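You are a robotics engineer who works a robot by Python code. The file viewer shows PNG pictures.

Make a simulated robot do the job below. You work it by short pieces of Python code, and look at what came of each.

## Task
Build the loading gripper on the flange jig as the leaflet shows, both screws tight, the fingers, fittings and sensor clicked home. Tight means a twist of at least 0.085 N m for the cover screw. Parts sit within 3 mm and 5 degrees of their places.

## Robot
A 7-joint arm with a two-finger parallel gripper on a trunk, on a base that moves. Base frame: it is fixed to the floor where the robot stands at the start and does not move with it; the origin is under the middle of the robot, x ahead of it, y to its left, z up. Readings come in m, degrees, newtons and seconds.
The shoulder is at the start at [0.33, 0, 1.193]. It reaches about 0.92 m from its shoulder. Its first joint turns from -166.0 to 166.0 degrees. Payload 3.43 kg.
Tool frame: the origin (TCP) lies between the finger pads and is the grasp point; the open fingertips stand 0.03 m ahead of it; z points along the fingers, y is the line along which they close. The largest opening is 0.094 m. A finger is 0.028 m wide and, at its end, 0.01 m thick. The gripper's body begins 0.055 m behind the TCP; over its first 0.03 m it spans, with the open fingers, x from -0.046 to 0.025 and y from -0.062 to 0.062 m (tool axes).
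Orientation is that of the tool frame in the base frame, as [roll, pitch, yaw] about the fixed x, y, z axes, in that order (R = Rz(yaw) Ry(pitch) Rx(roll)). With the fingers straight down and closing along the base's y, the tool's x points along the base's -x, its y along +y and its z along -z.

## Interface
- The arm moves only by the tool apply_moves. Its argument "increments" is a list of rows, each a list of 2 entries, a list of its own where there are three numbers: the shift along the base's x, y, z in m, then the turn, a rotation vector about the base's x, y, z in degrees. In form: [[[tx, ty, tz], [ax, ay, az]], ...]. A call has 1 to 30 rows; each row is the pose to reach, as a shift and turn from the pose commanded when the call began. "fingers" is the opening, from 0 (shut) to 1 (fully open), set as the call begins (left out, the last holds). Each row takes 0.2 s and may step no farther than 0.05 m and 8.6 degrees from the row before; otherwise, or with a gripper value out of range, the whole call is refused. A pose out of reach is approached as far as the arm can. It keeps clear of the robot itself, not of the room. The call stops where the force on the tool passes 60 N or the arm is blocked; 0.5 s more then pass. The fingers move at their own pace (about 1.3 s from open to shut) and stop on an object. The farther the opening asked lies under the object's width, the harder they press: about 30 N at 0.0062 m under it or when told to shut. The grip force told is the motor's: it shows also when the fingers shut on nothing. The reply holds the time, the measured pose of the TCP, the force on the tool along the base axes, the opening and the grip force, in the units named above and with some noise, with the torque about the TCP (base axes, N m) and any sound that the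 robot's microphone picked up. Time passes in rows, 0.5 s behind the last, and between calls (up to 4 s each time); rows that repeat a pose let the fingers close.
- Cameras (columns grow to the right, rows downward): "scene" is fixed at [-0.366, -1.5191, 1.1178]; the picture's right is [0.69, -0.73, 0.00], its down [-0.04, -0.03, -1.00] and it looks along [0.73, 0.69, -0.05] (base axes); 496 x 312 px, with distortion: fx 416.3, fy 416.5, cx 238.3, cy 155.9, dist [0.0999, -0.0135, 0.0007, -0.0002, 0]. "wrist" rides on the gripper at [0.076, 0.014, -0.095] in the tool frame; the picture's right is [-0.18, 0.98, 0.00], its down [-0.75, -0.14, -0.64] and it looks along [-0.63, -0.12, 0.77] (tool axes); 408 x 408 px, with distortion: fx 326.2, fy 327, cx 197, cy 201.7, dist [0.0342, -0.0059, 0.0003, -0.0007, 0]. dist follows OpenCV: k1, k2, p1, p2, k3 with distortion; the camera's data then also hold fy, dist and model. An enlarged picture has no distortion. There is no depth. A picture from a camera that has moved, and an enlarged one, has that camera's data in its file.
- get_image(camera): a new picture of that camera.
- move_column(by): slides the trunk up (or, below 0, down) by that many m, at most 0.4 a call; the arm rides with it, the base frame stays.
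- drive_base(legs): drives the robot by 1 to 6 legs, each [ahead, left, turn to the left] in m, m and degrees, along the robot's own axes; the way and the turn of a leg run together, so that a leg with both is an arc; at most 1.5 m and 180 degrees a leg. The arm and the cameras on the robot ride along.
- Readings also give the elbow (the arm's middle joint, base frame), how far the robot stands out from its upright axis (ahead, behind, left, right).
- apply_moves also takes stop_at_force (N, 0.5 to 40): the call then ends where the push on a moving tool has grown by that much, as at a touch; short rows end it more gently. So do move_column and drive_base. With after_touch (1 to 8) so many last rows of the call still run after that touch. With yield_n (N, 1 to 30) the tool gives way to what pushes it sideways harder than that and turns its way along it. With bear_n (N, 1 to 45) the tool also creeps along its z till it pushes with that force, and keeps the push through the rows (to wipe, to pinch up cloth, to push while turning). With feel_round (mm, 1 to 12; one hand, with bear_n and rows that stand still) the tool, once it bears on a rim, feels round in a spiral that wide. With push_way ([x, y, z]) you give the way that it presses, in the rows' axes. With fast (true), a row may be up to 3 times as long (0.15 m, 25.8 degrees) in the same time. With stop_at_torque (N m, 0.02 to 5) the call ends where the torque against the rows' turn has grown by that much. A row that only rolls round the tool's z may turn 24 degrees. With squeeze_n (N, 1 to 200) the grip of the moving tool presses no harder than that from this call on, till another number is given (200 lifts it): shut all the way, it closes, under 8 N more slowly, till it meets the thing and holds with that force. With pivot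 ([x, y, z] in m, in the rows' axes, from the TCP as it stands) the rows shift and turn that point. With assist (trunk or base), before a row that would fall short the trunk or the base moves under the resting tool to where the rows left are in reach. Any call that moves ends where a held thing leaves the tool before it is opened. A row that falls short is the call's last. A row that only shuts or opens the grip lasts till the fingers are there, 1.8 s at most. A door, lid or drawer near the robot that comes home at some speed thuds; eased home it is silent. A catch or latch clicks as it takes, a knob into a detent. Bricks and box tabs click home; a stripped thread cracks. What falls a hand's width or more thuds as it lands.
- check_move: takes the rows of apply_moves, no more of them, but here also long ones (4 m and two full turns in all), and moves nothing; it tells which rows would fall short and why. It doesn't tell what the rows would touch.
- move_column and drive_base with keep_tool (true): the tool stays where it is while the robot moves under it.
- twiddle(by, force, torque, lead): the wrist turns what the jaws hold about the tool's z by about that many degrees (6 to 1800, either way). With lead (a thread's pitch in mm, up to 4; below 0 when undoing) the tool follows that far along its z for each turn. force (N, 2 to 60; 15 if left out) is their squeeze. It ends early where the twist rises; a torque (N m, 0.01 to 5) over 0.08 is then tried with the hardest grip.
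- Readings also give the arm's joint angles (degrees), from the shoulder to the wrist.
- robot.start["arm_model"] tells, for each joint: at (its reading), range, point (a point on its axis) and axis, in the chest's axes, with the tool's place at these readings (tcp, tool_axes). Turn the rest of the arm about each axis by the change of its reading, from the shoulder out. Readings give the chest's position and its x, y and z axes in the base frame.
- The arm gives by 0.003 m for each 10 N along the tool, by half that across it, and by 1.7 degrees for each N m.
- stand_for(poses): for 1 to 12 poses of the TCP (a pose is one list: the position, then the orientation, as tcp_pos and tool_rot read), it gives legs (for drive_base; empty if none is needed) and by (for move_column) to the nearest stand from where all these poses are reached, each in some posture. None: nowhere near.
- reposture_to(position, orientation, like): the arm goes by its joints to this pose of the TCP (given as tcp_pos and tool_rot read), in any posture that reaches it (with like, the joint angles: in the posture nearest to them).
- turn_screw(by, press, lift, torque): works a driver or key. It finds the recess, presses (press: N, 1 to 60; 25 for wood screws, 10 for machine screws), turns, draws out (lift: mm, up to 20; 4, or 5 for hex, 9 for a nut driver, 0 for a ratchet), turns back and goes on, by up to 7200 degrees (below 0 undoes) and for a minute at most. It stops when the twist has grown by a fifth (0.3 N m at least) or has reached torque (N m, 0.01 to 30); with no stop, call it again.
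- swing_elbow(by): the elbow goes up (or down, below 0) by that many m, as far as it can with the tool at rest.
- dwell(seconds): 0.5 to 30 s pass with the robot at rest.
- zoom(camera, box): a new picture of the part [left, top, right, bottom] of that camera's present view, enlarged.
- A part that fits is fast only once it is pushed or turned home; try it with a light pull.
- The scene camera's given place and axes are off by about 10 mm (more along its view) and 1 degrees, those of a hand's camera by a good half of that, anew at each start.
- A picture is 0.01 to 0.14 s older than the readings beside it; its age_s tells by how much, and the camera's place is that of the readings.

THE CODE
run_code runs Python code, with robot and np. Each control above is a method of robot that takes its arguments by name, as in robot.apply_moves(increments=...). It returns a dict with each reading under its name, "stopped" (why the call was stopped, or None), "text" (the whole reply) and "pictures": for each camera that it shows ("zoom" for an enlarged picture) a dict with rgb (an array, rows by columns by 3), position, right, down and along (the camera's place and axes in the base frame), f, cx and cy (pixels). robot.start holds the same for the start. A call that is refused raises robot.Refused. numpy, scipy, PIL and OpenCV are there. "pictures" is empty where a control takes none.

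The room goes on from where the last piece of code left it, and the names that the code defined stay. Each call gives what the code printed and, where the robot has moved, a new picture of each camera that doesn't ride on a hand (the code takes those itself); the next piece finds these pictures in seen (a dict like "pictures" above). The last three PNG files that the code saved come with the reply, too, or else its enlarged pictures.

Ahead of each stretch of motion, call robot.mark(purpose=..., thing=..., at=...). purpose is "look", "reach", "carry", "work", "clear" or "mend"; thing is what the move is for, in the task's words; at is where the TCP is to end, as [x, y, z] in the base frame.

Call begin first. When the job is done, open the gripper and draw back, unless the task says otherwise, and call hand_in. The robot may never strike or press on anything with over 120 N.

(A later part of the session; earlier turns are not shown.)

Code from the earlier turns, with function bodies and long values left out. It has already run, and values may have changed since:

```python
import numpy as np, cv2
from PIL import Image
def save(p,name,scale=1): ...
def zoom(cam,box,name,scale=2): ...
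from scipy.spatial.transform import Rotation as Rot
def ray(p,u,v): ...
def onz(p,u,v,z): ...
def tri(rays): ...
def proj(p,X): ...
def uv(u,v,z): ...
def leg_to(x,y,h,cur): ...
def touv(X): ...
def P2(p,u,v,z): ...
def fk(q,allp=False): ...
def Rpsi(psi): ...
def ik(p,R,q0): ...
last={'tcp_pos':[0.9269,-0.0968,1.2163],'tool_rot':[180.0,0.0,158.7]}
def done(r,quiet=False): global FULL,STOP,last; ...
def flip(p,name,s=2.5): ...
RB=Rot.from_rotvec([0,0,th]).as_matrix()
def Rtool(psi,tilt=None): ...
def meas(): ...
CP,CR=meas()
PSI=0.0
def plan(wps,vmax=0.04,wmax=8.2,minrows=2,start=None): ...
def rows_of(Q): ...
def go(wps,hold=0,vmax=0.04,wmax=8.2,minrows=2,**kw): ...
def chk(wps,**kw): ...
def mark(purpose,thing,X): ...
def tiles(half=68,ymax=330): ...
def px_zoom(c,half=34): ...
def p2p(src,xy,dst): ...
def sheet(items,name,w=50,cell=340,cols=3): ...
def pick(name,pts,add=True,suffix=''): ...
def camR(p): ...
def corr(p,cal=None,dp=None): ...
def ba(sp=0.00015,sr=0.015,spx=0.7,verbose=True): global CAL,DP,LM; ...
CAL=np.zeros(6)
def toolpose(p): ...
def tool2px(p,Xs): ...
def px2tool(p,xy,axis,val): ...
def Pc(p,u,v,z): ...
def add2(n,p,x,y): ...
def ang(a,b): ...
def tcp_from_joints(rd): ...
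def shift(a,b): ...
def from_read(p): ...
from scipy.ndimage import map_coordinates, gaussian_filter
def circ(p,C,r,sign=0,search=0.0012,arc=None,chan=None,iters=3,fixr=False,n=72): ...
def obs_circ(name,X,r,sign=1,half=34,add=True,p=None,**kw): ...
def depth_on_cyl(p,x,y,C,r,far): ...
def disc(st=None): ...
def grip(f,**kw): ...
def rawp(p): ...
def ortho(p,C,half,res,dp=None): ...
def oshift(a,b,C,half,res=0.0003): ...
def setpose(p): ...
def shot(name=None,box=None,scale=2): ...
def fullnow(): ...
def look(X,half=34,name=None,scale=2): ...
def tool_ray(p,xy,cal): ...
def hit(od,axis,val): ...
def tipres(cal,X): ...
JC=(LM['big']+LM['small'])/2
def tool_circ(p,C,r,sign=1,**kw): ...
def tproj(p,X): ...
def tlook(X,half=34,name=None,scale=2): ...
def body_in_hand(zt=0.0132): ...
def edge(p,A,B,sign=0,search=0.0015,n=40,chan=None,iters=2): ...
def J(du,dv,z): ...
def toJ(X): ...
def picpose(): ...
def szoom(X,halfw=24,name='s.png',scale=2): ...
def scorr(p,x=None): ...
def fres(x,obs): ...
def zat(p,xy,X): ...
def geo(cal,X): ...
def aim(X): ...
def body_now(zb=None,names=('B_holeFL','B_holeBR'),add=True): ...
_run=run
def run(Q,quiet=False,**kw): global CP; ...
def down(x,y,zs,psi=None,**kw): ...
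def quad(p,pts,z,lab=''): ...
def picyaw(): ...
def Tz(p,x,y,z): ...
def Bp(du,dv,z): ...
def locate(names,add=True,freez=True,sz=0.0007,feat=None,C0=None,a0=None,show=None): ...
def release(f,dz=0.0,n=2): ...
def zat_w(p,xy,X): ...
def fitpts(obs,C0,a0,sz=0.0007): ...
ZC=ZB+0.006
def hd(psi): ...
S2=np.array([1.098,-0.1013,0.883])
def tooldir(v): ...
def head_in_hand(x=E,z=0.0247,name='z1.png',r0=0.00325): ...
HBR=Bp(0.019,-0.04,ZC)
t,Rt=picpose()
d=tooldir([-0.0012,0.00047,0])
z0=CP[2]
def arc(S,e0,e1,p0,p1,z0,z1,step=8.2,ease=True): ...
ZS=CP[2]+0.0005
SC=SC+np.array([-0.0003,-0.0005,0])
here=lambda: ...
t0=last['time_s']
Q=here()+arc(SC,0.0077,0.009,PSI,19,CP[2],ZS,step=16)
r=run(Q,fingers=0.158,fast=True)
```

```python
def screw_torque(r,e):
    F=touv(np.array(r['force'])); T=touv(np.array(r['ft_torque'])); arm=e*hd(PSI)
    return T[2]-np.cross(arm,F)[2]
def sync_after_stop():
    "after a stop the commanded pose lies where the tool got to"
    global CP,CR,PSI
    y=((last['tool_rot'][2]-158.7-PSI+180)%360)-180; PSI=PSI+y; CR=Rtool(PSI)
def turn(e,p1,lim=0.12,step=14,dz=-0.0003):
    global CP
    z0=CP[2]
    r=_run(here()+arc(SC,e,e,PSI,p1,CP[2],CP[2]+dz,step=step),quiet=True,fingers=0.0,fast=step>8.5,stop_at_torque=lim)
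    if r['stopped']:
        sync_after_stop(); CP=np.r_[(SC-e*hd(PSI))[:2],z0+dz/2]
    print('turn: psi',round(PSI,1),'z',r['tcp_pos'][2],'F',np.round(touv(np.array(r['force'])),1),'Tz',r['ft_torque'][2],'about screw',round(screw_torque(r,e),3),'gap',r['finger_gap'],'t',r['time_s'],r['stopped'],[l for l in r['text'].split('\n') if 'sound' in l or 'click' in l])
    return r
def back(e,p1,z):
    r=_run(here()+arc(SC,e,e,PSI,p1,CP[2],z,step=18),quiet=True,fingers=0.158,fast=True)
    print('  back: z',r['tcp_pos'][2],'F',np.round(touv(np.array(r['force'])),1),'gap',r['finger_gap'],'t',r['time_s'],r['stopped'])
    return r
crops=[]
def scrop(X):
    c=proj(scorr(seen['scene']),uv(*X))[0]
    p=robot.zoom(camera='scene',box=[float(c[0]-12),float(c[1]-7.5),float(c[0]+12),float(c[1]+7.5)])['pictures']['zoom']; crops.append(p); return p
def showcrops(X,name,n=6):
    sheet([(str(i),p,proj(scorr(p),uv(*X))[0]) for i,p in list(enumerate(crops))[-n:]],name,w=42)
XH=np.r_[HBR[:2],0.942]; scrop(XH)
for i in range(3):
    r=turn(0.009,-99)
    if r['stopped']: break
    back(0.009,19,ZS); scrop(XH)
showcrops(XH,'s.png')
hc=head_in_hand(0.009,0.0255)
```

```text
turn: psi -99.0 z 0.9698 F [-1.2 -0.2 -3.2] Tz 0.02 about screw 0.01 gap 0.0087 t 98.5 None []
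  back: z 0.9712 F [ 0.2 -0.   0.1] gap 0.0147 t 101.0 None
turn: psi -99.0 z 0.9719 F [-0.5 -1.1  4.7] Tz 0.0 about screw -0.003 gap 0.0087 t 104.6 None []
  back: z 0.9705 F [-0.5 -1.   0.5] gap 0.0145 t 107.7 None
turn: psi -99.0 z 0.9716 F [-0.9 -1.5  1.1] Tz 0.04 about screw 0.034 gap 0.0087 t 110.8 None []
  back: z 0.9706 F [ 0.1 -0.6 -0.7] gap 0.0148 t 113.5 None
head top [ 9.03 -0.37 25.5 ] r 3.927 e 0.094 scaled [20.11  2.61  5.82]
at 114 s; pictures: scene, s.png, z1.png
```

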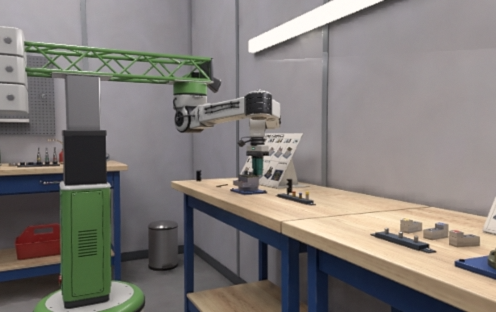

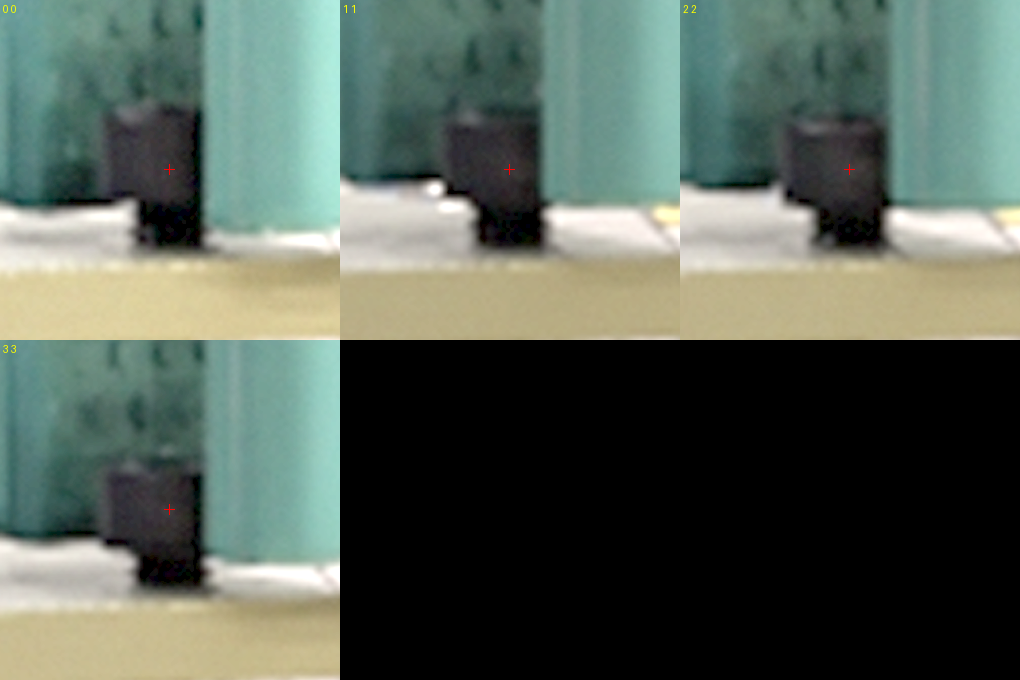

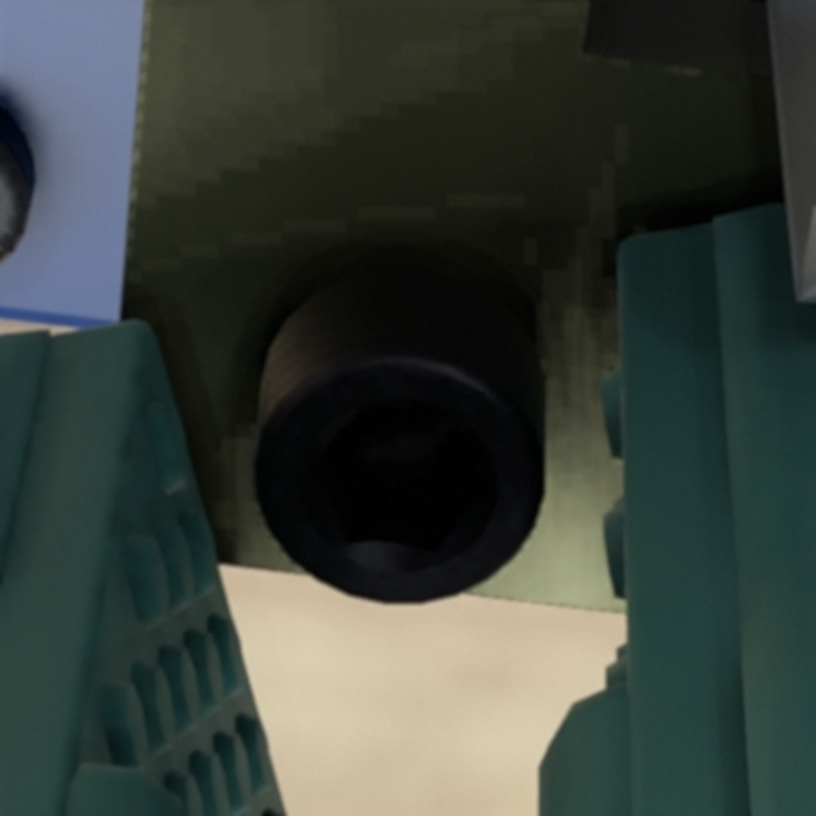

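```python
for i in range(6):
    r=turn(0.009,-99)
    if r['stopped']: break
    ZS-=0.00012
    back(0.009,19,ZS); scrop(XH)
showcrops(XH,'s.png')
s=szoom((HBR[0],HBR[1],0.945),16,'s2.png')
```

```text
turn: psi -99.0 z 0.9706 F [ 0.9 -1.3  1.6] Tz -0.01 about screw -0.0 gap 0.0088 t 116.6 None []
  back: z 0.9699 F [-0.3 -0.2 -0.5] gap 0.0146 t 119.3 None
turn: psi -99.0 z 0.97 F [-1.6 -0.7  0.9] Tz 0.0 about screw -0.014 gap 0.0085 t 122.3 None []
  back: z 0.9709 F [-0.7 -0.8  0. ] gap 0.0146 t 125.0 None
turn: psi -99.0 z 0.9701 F [-2.2  0.5  0.3] Tz 0.01 about screw -0.011 gap 0.0084 t 128.0 None []
  back: z 0.9707 F [-0.9 -0.   0.2] gap 0.0147 t 131.1 None
turn: psi -99.0 z 0.9695 F [-0.5 -1.8  0. ] Tz 0.01 about screw 0.008 gap 0.0083 t 134.1 None []
  back: z 0.9702 F [ 0.6 -0.4 -0.2] gap 0.0145 t 137.0 None
turn: psi -99.0 z 0.9701 F [-2.8 -3.7  0.7] Tz 0.02 about screw 0.001 gap 0.0085 t 140.1 None []
  back: z 0.9698 F [ 0.2 -0.5 -0.5] gap 0.0144 t 142.9 None
turn: psi -99.0 z 0.9684 F [-0.3 -1.3  1.3] Tz -0.03 about screw -0.03 gap 0.0086 t 145.9 None []
  back: z 0.9707 F [ 0.3 -0.2  0.7] gap 0.0144 t 148.7 None
at 149 s; pictures: scene, s.png, s2.png
```

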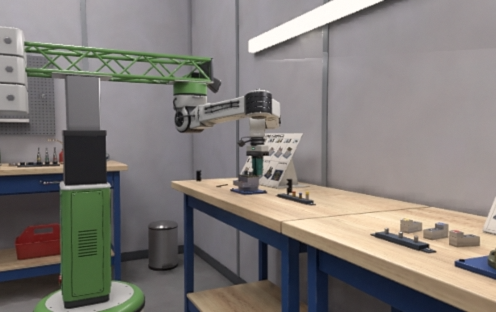

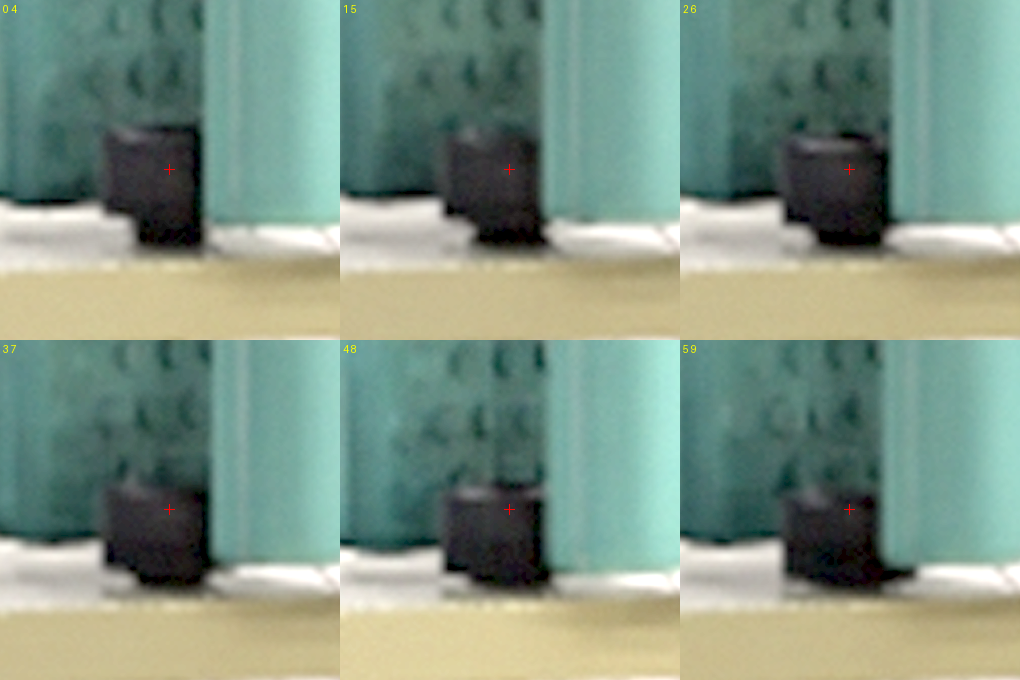

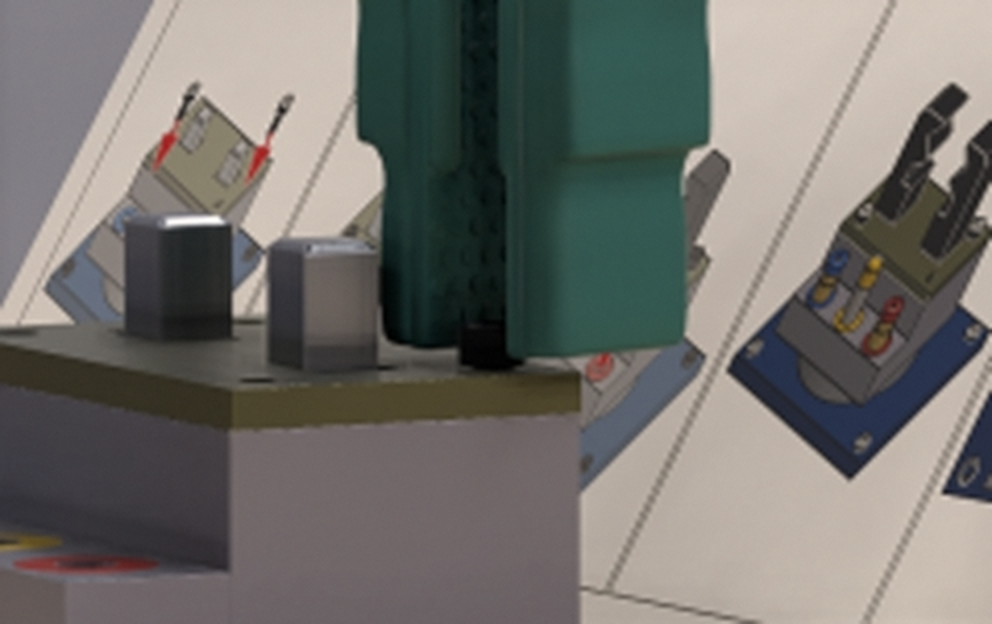

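```python
for i in range(3):
    r=turn(0.009,-99,lim=0.16,step=10,dz=-0.0005)
    if r['stopped']: break
    ZS-=0.0004
    back(0.009,19,ZS); scrop(XH)
print(r['text'])
showcrops(XH,'s.png',3)
p=tlook((0.008,0,0.032),50,'z1.png')
```

```text
turn: psi -99.0 z 0.97 F [-2.2  0.   1. ] Tz 0.0 about screw -0.019 gap 0.0086 t 152.2 None []
  back: z 0.9703 F [-0.5  0.2  0.4] gap 0.0146 t 154.9 None
turn: psi -99.0 z 0.9698 F [-3.5 -0.5  1. ] Tz 0.06 about screw 0.03 gap 0.0085 t 158.6 None []
  back: z 0.9687 F [-0.1  0.2  0.9] gap 0.0143 t 161.2 None
turn: psi -99.0 z 0.9681 F [-2.1  0.1  1. ] Tz 0.09 about screw 0.071 gap 0.0087 t 167.5 None []
  back: z 0.9689 F [ 0.2  0.2 -0.1] gap 0.0149 t 170.2 None
time_s: 167.5
tcp_pos: [1.0158, -0.2956, 0.9681]
tool_rot: [-179.6, 0.2, 60.1]
force: [-1.9, 0.9, 1.0]
ft_torque: [-0.02, 0.03, 0.09]
finger_gap: 0.0087
grip_force: 30.2
joint angles: [74.2, 99.4, -96.5, 132.2, -87.0, 79.1, -24.3]
elbow: [0.7699, -0.5069, 1.2371]
joints allow a turn about the tool's z of: [190.0, -140.0]
trunk travel left (down, up): [-0.375, 0.235]
robot x, y, heading: [0.4597, -0.0136, -21.3]
stands out: [0.723, 0.45, 0.341, 0.42]
chest position: [0.7687, -0.1391, 1.1783]
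chest axes: [[0.9317, -0.3632, -0.0001], [0.3632, 0.9317, 0.0001], [0.0001, -0.0001, 1.0]]
at 170 s; pictures: scene, s.png, z1.png
```

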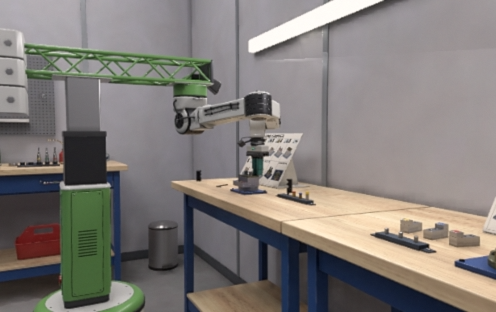

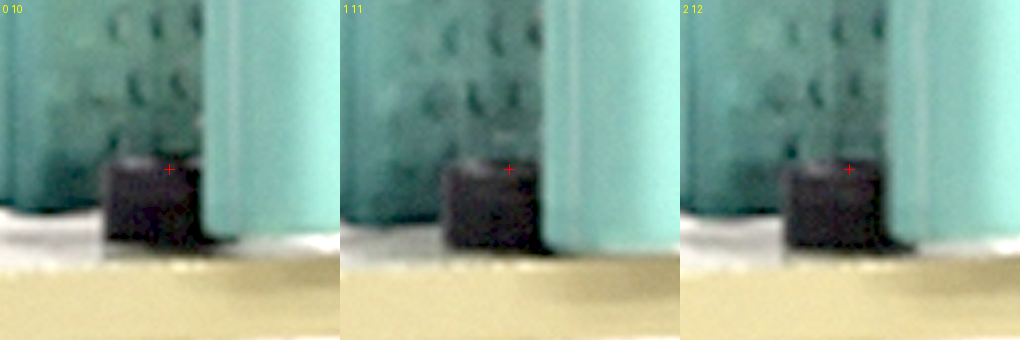

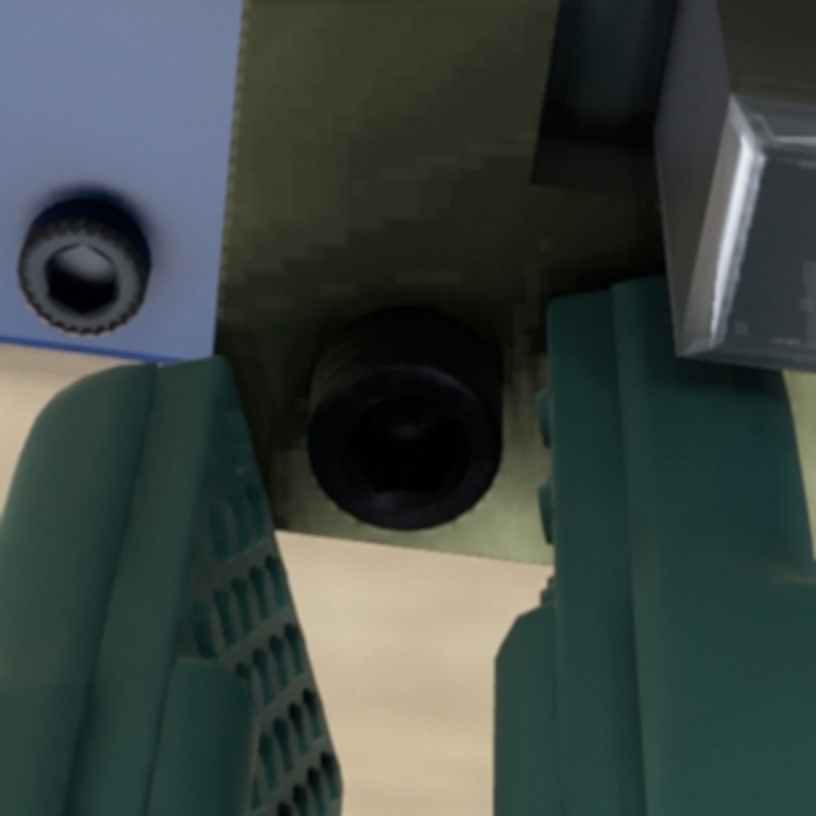

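```python
def pivot_turn(e,angs,lim,**kw):
    global CP,CR,PSI
    pv=RB@(e*hd(PSI)); S=CP+e*hd(PSI); t0=last['time_s']
    rows=[[[0.0,0.0,0.0],[0.0,0.0,float(-a)]] for a in angs]
    r=robot.apply_moves(increments=rows,pivot=[float(x) for x in pv],stop_at_torque=lim,**kw); done(r)
    PSI-=angs[-1]
    if r['stopped']: sync_after_stop()
    CR=Rtool(PSI); CP=S-e*hd(PSI)
    print('  psi',PSI,'dur',round(r['time_s']-t0,1),'about screw',round(screw_torque(r,e),3)); return r
r=pivot_turn(0.009,[0,0,4,8,12,16,20,24,28,32,36,40],0.11,fingers=0.0)
```

```text
[stop 68] t=171.8 uvz=[1.0633 0.1039 0.9685] rot=[-179.9, 0.2, 176.5] psi=-342.2 F=[-0.3, -0.1, 1.8] T=[-0.01, 0.03, -0.02] gap=0.0087 grip=29.9
   q=[71.7, 97.5, -95.3, 131.0, -87.8, 81.1, -138.9] elbow=[ 0.9184 -0.1886  1.2242] stopped=stopped in row 4: the torque grew by the amount asked; the commanded pose is now the measured one
   >> joints allow a turn about the tool's z of: [310.0, -30.0]
   >> stopped in row 4: the torque grew by the amount asked; the commanded pose is now the measured one
  psi 17.80000000000001 dur 1.6 about screw -0.021
at 172 s; pictures: scene
```

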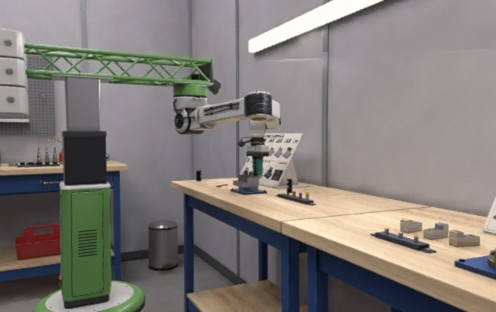

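```python
r=pivot_turn(0.009,[3,6,9,12,15,18],0.135)
```

```text
[stop 69] t=173.7 uvz=[1.0651 0.1021 0.9682] rot=[179.9, 0.3, 158.8] psi=-359.9 F=[1.5, -3.2, 1.1] T=[-0.08, -0.01, 0.02] gap=0.0087 grip=29.9
   q=[72.2, 97.8, -95.4, 131.0, -87.9, 80.5, -121.8] elbow=[ 0.9165 -0.1913  1.2245] stopped=None
   >> joints allow a turn about the tool's z of: [290.0, -50.0]
  psi -0.19999999999998863 dur 1.9 about screw -0.002
at 174 s; pictures: scene
```

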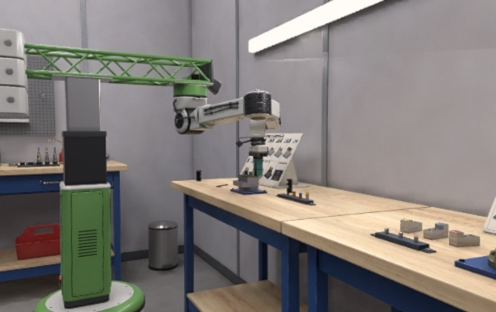

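```python
def avgshot(X,half=34,n=6):
    ps=[look(X,half) for i in range(n)]; p=ps[0]; p['rgbf']=np.mean([q['rgb'].astype(float) for q in ps],0); return p
def head_ortho(p,C,half=0.0065):
    q=dict(p); q['rgb']=p.get('rgbf',p['rgb']).astype(np.float32)
    im=ortho(q,C,half,half*2/340).mean(2); im=gaussian_filter(im,2)
    c=im[90:250,90:250]; lo,hi=np.percentile(c,1),np.percentile(c,97)
    return (np.clip((im-lo)/(hi-lo),0,1)**0.7*255).astype(np.uint8)
HT=np.array([1.0548,0.1012,ZC+0.006])
pn=avgshot(HT)
Image.fromarray(np.hstack([head_ortho(p,HT),head_ortho(pn,HT)])).resize((1020,510)).save('z1.png')
```

```text
at 174 s; pictures: z1.png
```

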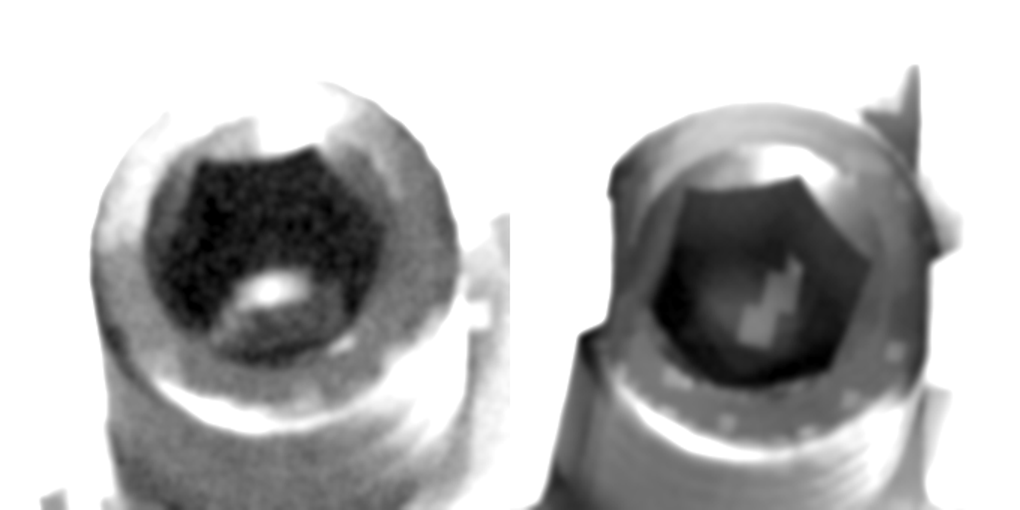

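```python
mark('clear','first cover screw',(CP[0],CP[1],1.0))
release(0.2,n=1)
ps=-60; H=S2+0.0085*hd(ps)
wp=[(CP[0]+0.002,CP[1]-0.002,0.997,PSI-1),(1.08,-0.01,0.99,-35),(H[0],H[1],0.930,ps)]
mark('reach','second cover screw',(H[0],H[1],0.908))
go(wp,hold=2,vmax=0.032)
sz=look(S2,34,'z1.png'); c,r_,e=circ(sz,S2,0.00325,1,search=0.0015); t,Rt=picpose(); print(c,r_,e,'in tool',Rt.T@(c-t)*1000)
s=szoom((JC[0],JC[1],0.925),20,'s.png')
```

```text
[stop 70] t=174.7 uvz=[1.0638 0.1018 0.9691] rot=[179.9, 0.3, 158.7] psi=-360.0 F=[0.0, 0.2, -0.6] T=[-0.01, -0.05, -0.01] gap=0.0189 grip=0.1
   q=[72.2, 97.8, -95.5, 131.2, -87.9, 80.5, -121.5] elbow=[ 0.9165 -0.1913  1.2245] stopped=None
   >> mean force: [0.3, -1.05, 0.81]
   >> joints allow a turn about the tool's z of: [290.0, -50.0]
   meas-cmd mm [-0.7  0.2 -0.5] deg [ 0.1 -0.3  0.2] rows 1
[stop 71] t=177.4 uvz=[ 1.0923 -0.0941  0.9295] rot=[-179.7, -0.1, 98.8] psi=-59.9 F=[-0.1, -0.2, -0.5] T=[-0.01, 0.01, -0.01] gap=0.0189 grip=0.0
   q=[91.1, 95.0, -101.3, 110.0, -89.1, 77.8, -101.9] elbow=[ 0.7975 -0.2206  1.2049] stopped=None
   >> mean force: [0.17, -0.21, -0.34]
   >> joints allow a turn about the tool's z of: [270.0, -70.0]
   meas-cmd mm [-1.4 -0.2 -0.5] deg [-0.06  0.31  0.1 ] rows 13
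[ 1.0967 -0.1007  0.883 ] 0.0032514137926776513 8.18265430159863e-06 in tool [-7.7458  1.0676 45.6075]
at 177 s; pictures: scene, z1.png, s.png
```

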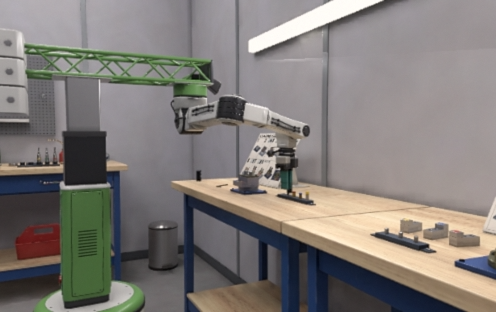

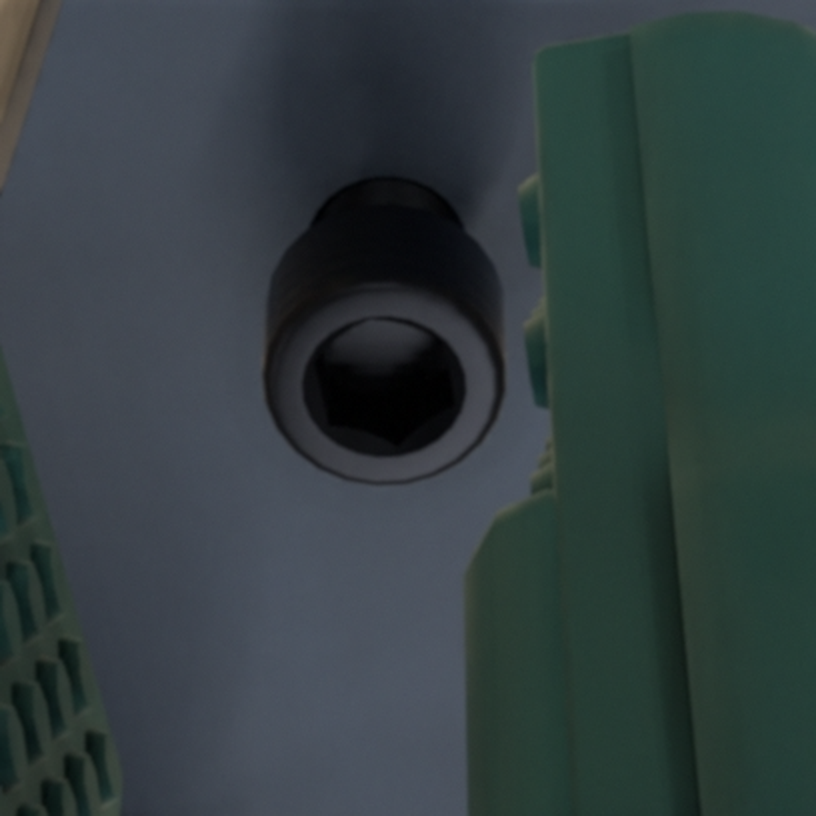

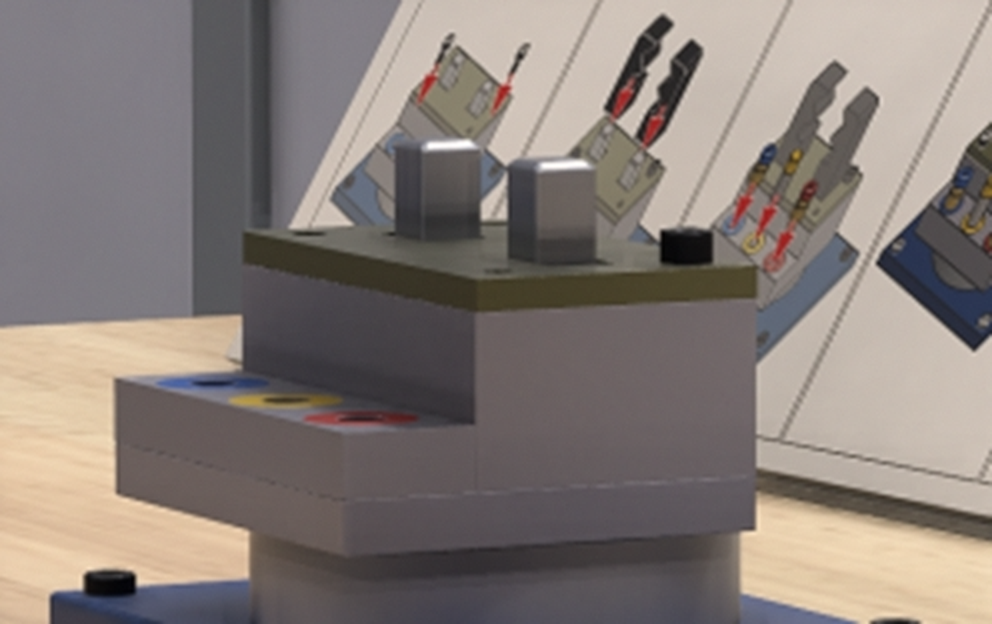

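```python
d=tooldir(np.array([-0.00775,0.00107,0.0456])-[-0.0083,0,0.0243]); T=CP+d
mark('reach','second cover screw',T)
go([(T[0],T[1],T[2]+0.009,PSI),(T[0],T[1],T[2],PSI)],vmax=0.008,hold=1)
hc=head_in_hand(-0.0083,0.0247,'z1.png')
print(picpose()[0])
```

```text
[stop 72] t=179.0 uvz=[ 1.0931 -0.0928  0.9077] rot=[-179.7, 0.0, 98.8] psi=-59.9 F=[-0.4, 0.3, 0.0] T=[-0.01, -0.04, 0.01] gap=0.0189 grip=0.1
   q=[90.5, 93.4, -103.3, 109.5, -91.3, 76.5, -101.5] elbow=[ 0.7996 -0.2208  1.1912] stopped=None
   >> joints allow a turn about the tool's z of: [270.0, -70.0]
   meas-cmd mm [-1.2  0.2 -1. ] deg [-0.15  0.26  0.1 ] rows 6
head top [-8.49 -0.23 24.7 ] r 3.251 e 0.008 scaled [-8.47 -0.22 24.67]
[ 1.0934 -0.0931  0.9079]
at 179 s; pictures: scene, z1.png
```

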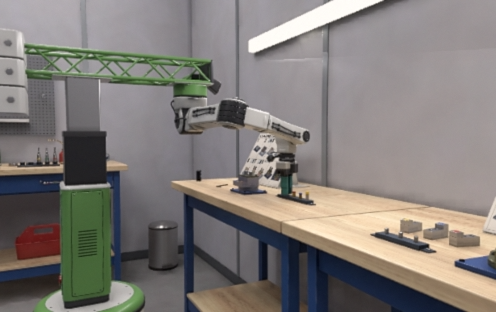

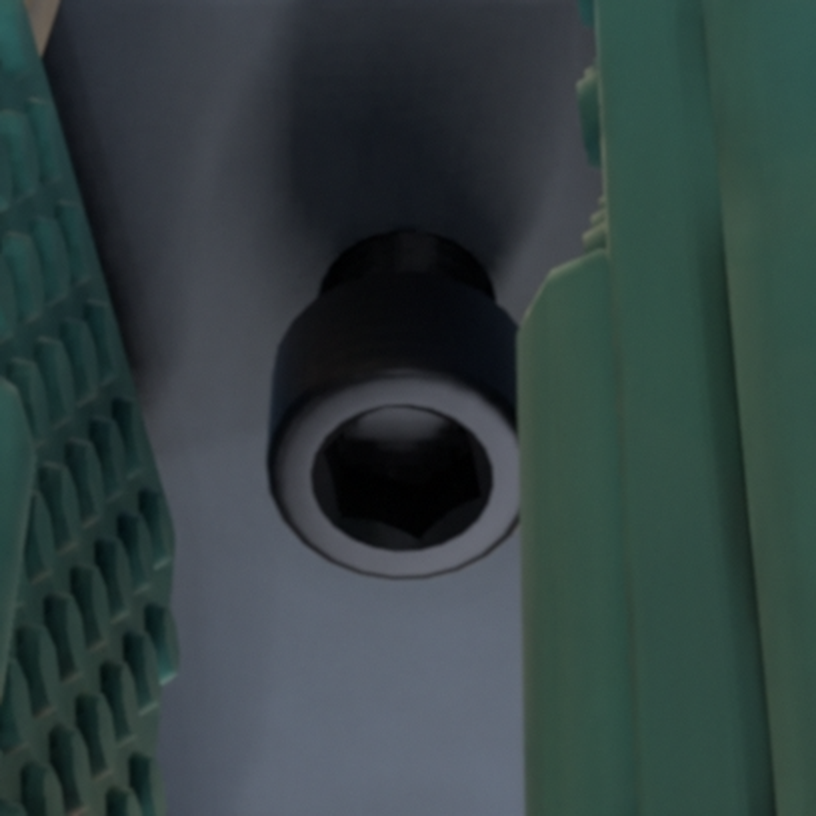

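```python
grip(0.0)
pg=tlook((-0.0085,0,0.032),34,'z2.png')
HFL=Bp(-0.019,0.04,ZC); ps=18
H=HFL+0.0085*hd(ps)
wp=[(CP[0],CP[1],0.937,PSI),(1.075,-0.04,0.995,-45),(1.025,0.10,1.015,-3),(H[0],H[1]-0.006,1.008,16),(H[0]+0.0006,H[1],0.990,ps)]
mark('carry','second cover screw',(H[0],H[1],0.971))
chk(wp,vmax=0.034)
go(wp,hold=2,vmax=0.034)
w22=shot('w22.png'); ph=tlook((-0.0085,0,0.04),34,'z1.png')
s=szoom((HFL[0],HFL[1],0.945),16,'s.png')
```

```text
[stop 73] t=180.0 uvz=[ 1.0929 -0.0927  0.9074] rot=[179.9, 0.3, 98.9] psi=-59.8 F=[-0.2, -0.1, -1.1] T=[0.0, 0.03, -0.01] gap=0.0083 grip=30.1
   q=[90.7, 93.4, -103.3, 109.8, -91.7, 76.2, -101.2] elbow=[ 0.7991 -0.2236  1.193 ] stopped=None
   >> mean force: [-0.24, -0.08, 0.0]
   >> joints allow a turn about the tool's z of: [270.0, -70.0]
   meas-cmd mm [-1.4  0.2 -1.3] deg [-0.21 -0.24  0.2 ] rows 1
14 rows: every row is in reach
[stop 74] t=183.3 uvz=[1.0067 0.1791 0.9881] rot=[-180.0, 0.2, 176.7] psi=-342.0 F=[0.2, 0.1, -0.4] T=[0.02, -0.01, 0.04] gap=0.0083 grip=30.2
   q=[59.7, 100.6, -92.0, 141.5, -85.1, 80.4, -116.8] elbow=[ 0.9846 -0.1494  1.2466] stopped=None
   >> mean force: [0.12, -0.05, -0.27]
   >> joints allow a turn about the tool's z of: [290.0, -50.0]
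   meas-cmd mm [-1.5  0.9 -1.9] deg [ 0.06 -0.19 -0.  ] rows 16
at 183 s; pictures: scene, w22.png, z1.png, s.png
```

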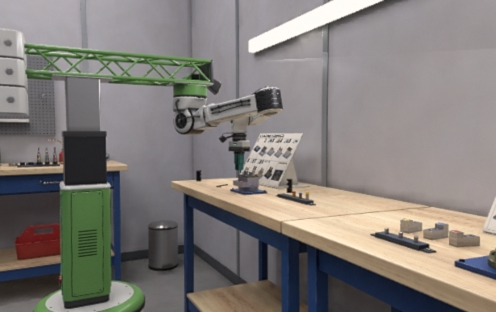

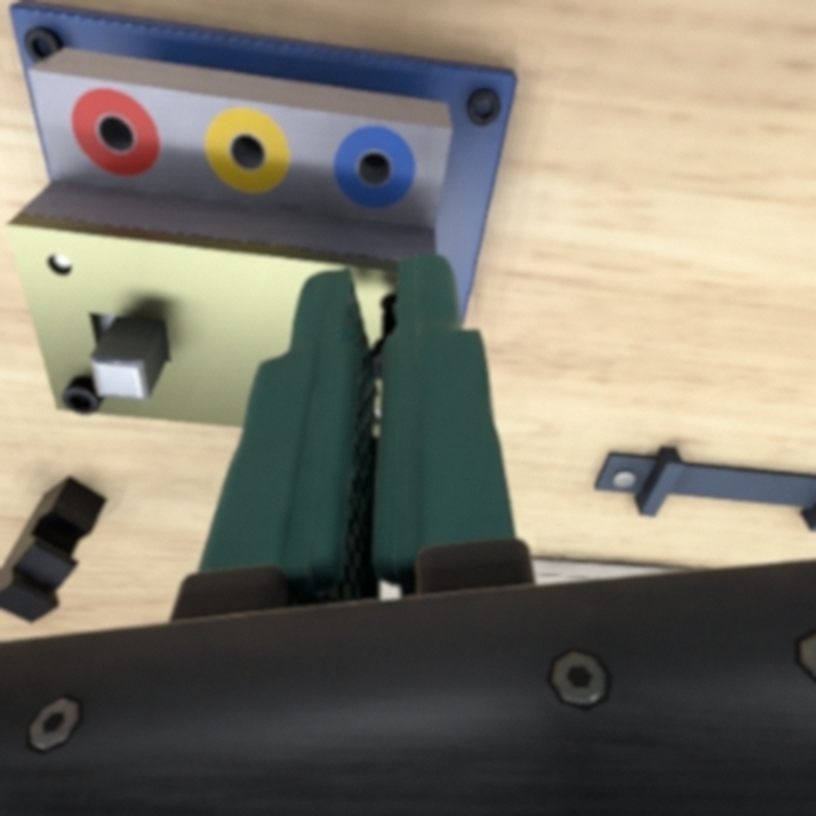

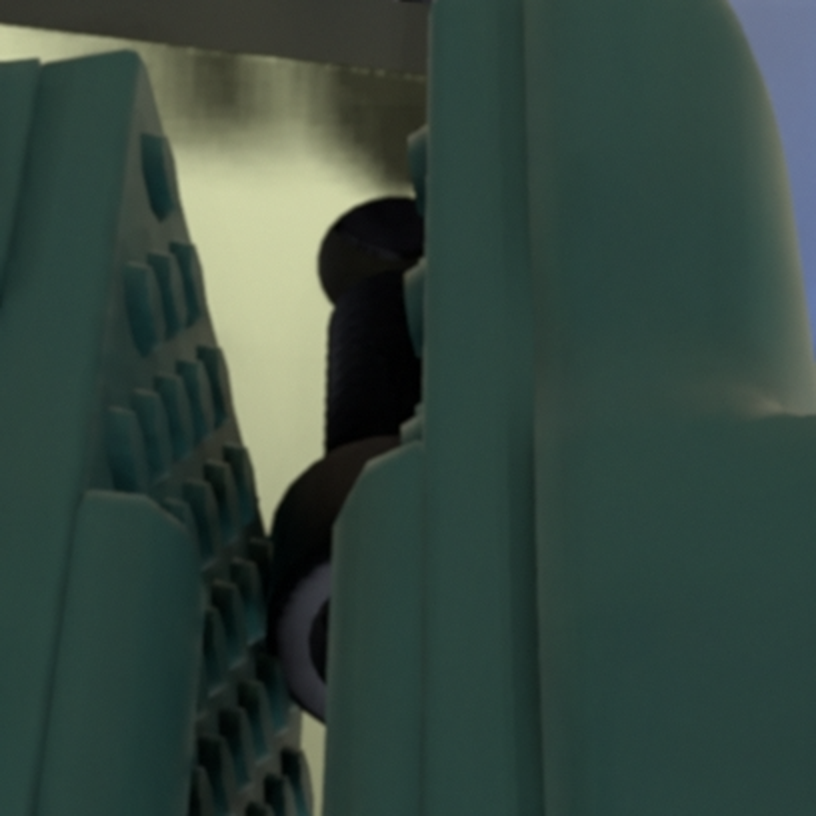

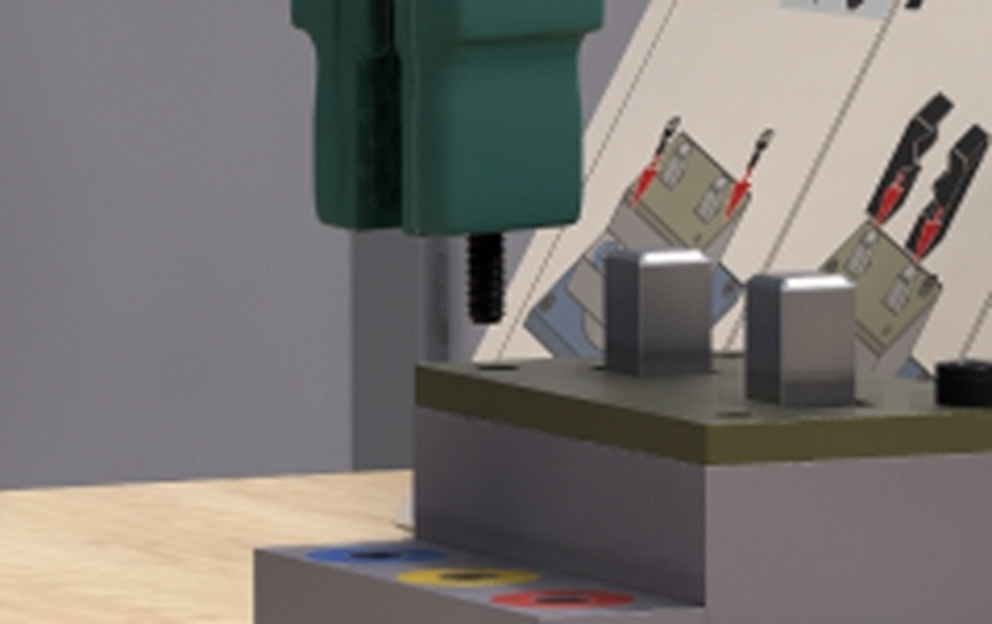

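```python
t,Rt=picpose()
bc,ba_=locate(['B_portB','B_portY','B_portR'],add=False,sz=0.002)
C,r_,e=circ(ph,np.r_[HFL[:2],bc[2]+0.006],0.0033,1,search=0.0015,arc=(175,290),fixr=True); print('hole',C,r_,e,bc+Rot.from_euler('z',ba_,degrees=True).apply([-0.019,0.04,0.006]))
hole=Rt.T@(C-t); print('hole in tool',hole*1000)
print('tip edge',Tz(ph,400,270,0.0457)*1000,'left side',hit(tool_ray(ph,(328/2,380/2),CAL),0,-0.0085)*1000,'head underside edge',Tz(ph,398,435,0.0307)*1000)
print('scene: tip',zat(s,(485,322),HFL),'hole',zat(s,(496,367),HFL))
tip=np.array([-0.0085,0,0.0467]); d=Rt@((hole-tip)*[1,1,0]); print(d*1000,d@np.array([0.82,-0.57,0])*1000)
```

```text
B_portB: [0.9928 0.1732 0.9105] d=[-0.02  0.58] r=4.21 e=0.014
  B_portY: [0.9929 0.1413 0.9105] d=[-0.24  0.68] r=4.20 e=0.014
  B_portR: [0.993  0.1094 0.9105] d=[-0.45  0.78] r=4.19 e=0.011
  located [1.0351 0.1413 0.93  ] yaw 0.21 res px [ 0.  -0.1 -0.   0.  -0.   0.1]
hole [1.0162 0.1812 0.936 ] 0.0033 5.07720811752104e-06 [1.0159 0.1812 0.936 ]
hole in tool [-9.4196 -0.8171 52.3887]
tip edge [-5.7019  0.1207 45.7   ] left side [-8.5    -3.2548 42.8812] head underside edge [-3.663  0.638 30.7  ]
scene: tip (np.float64(0.9434), -1.41) hole (np.float64(0.9367), 0.21)
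[ 1.1272 -0.4928  0.0035] 1.205167239545433
at 183 s; pictures: 411_zoom.png, 412_zoom.png, 413_zoom.png
```

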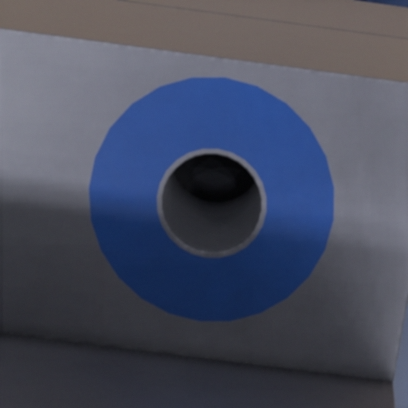

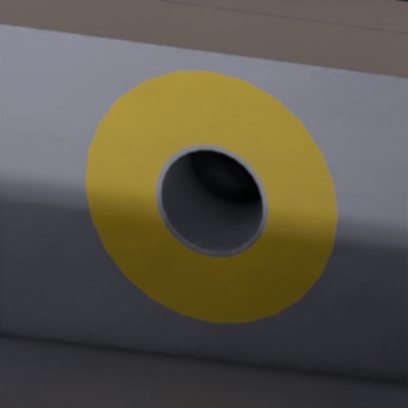

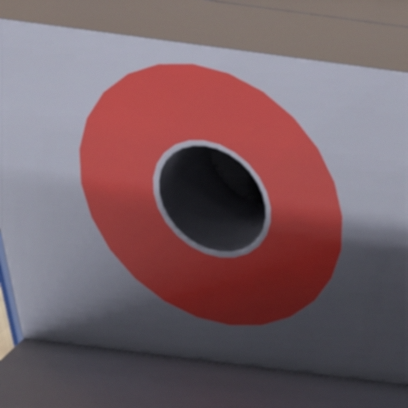

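```python
z0=CP[2]
mark('carry','second cover screw',(CP[0],CP[1],z0-0.018))
r=down(CP[0]+0.00145,CP[1]-0.00045,z0-np.array([0.002,0.004,0.0065,0.009,0.012,0.015,0.017,0.0185,0.0197]),stop_at_force=3)
print(picpose()[0], t[2]-picpose()[0][2])
ph=tlook((-0.0085,0,0.032),34,'z1.png')
s=szoom((HFL[0],HFL[1],0.945),16,'s.png')
```

```text
[stop 75] t=185.8 uvz=[1.0089 0.179  0.9721] rot=[-180.0, 0.2, 176.7] psi=-342.0 F=[-1.4, 0.5, -2.3] T=[0.03, 0.03, 0.02] gap=0.0083 grip=30.1
   q=[59.1, 99.0, -95.1, 141.2, -88.5, 79.7, -116.4] elbow=[ 0.988  -0.1457  1.2316] stopped=stopped in row 9: the force on the tool changed by as much as was asked; the commanded pose now lies on the row's line, as far along as the tool got
   >> joints allow a turn about the tool's z of: [290.0, -50.0]
   >> stopped in row 9: the force on the tool changed by as much as was asked; the commanded pose now lies on the row's line, as far along as the tool got
   meas-cmd mm [-0.8  1.3  1.8] deg [ 0.06 -0.19 -0.  ] rows 9
[1.0086 0.178  0.9712] 0.01719456314116452
at 186 s; pictures: scene, z1.png, s.png
```

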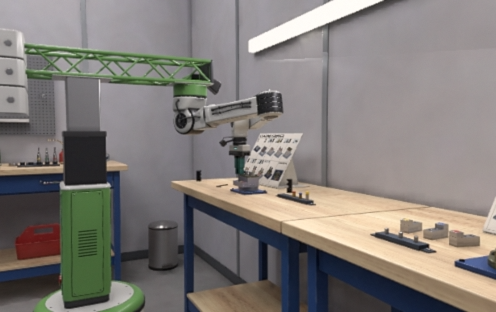

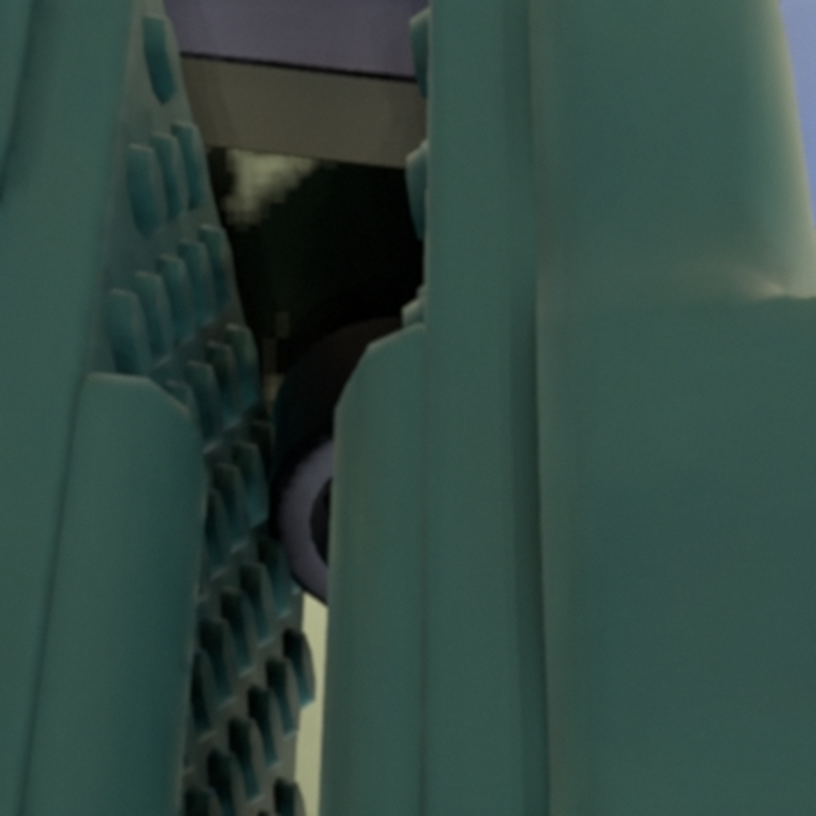

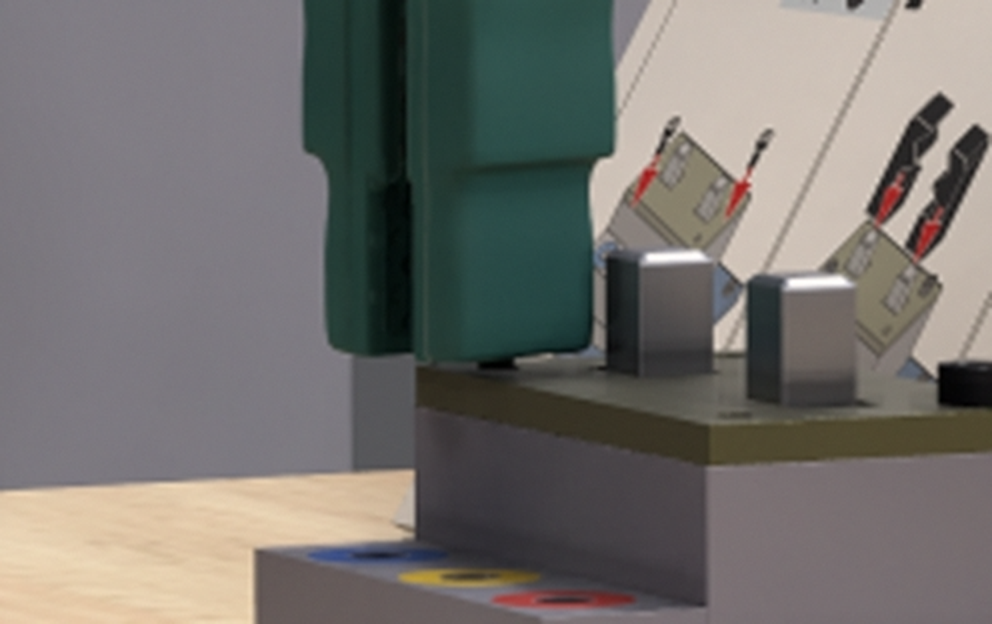

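```python
SC=CP-0.0085*hd(PSI)+[-0.0002,0,0]; print(SC,CP)
mark('work','second cover screw',CP)
r=run(arc(SC,-0.0085,-0.0085,PSI,-97,CP[2]-0.0009,CP[2]-0.0014),stop_at_torque=0.15)
if not r['stopped']:
    ZS=CP[2]+0.0003
    r=run(here()+arc(SC,-0.0085,-0.009,PSI,18,CP[2],ZS,step=18),fingers=0.158,fast=True)
    hc=head_in_hand(-0.009,0.025)
s=szoom((HFL[0],HFL[1],0.945),16,'s.png')
```

```text
[1.0176 0.1804 0.9731] [1.0097 0.1777 0.9731]
[stop 76] t=189.2 uvz=[1.0165 0.1887 0.9706] rot=[180.0, 0.3, 61.5] psi=-97.2 F=[-2.7, 0.0, 1.7] T=[0.01, 0.1, -0.01] gap=0.0083 grip=30.7
   q=[56.1, 101.1, -96.5, 139.4, -87.6, 77.7, -0.5] elbow=[ 1.0007 -0.1322  1.2478] stopped=None
   >> joints allow a turn about the tool's z of: [170.0, -170.0]
   meas-cmd mm [-2.1 -0.1 -1.1] deg [-0.3   0.04 -0.2 ] rows 15
[stop 77] t=191.9 uvz=[1.0092 0.1773 0.9694] rot=[-179.9, 0.1, 177.1] psi=-341.6 F=[-0.4, 0.5, -0.1] T=[0.0, -0.03, 0.01] gap=0.0144 grip=0.1
   q=[59.4, 99.5, -95.5, 141.3, -88.5, 79.0, -117.0] elbow=[ 0.9873 -0.1484  1.2373] stopped=None
   >> joints allow a turn about the tool's z of: [290.0, -50.0]
   meas-cmd mm [ 0.2 -0.3 -2.6] deg [-0.06 -0.13  0.4 ] rows 9
head top [-9.27 -0.79 25.  ] r 3.033 e 0.182 scaled [-15.17  -2.06  33.12]
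at 192 s; pictures: scene, z1.png, s.png
```

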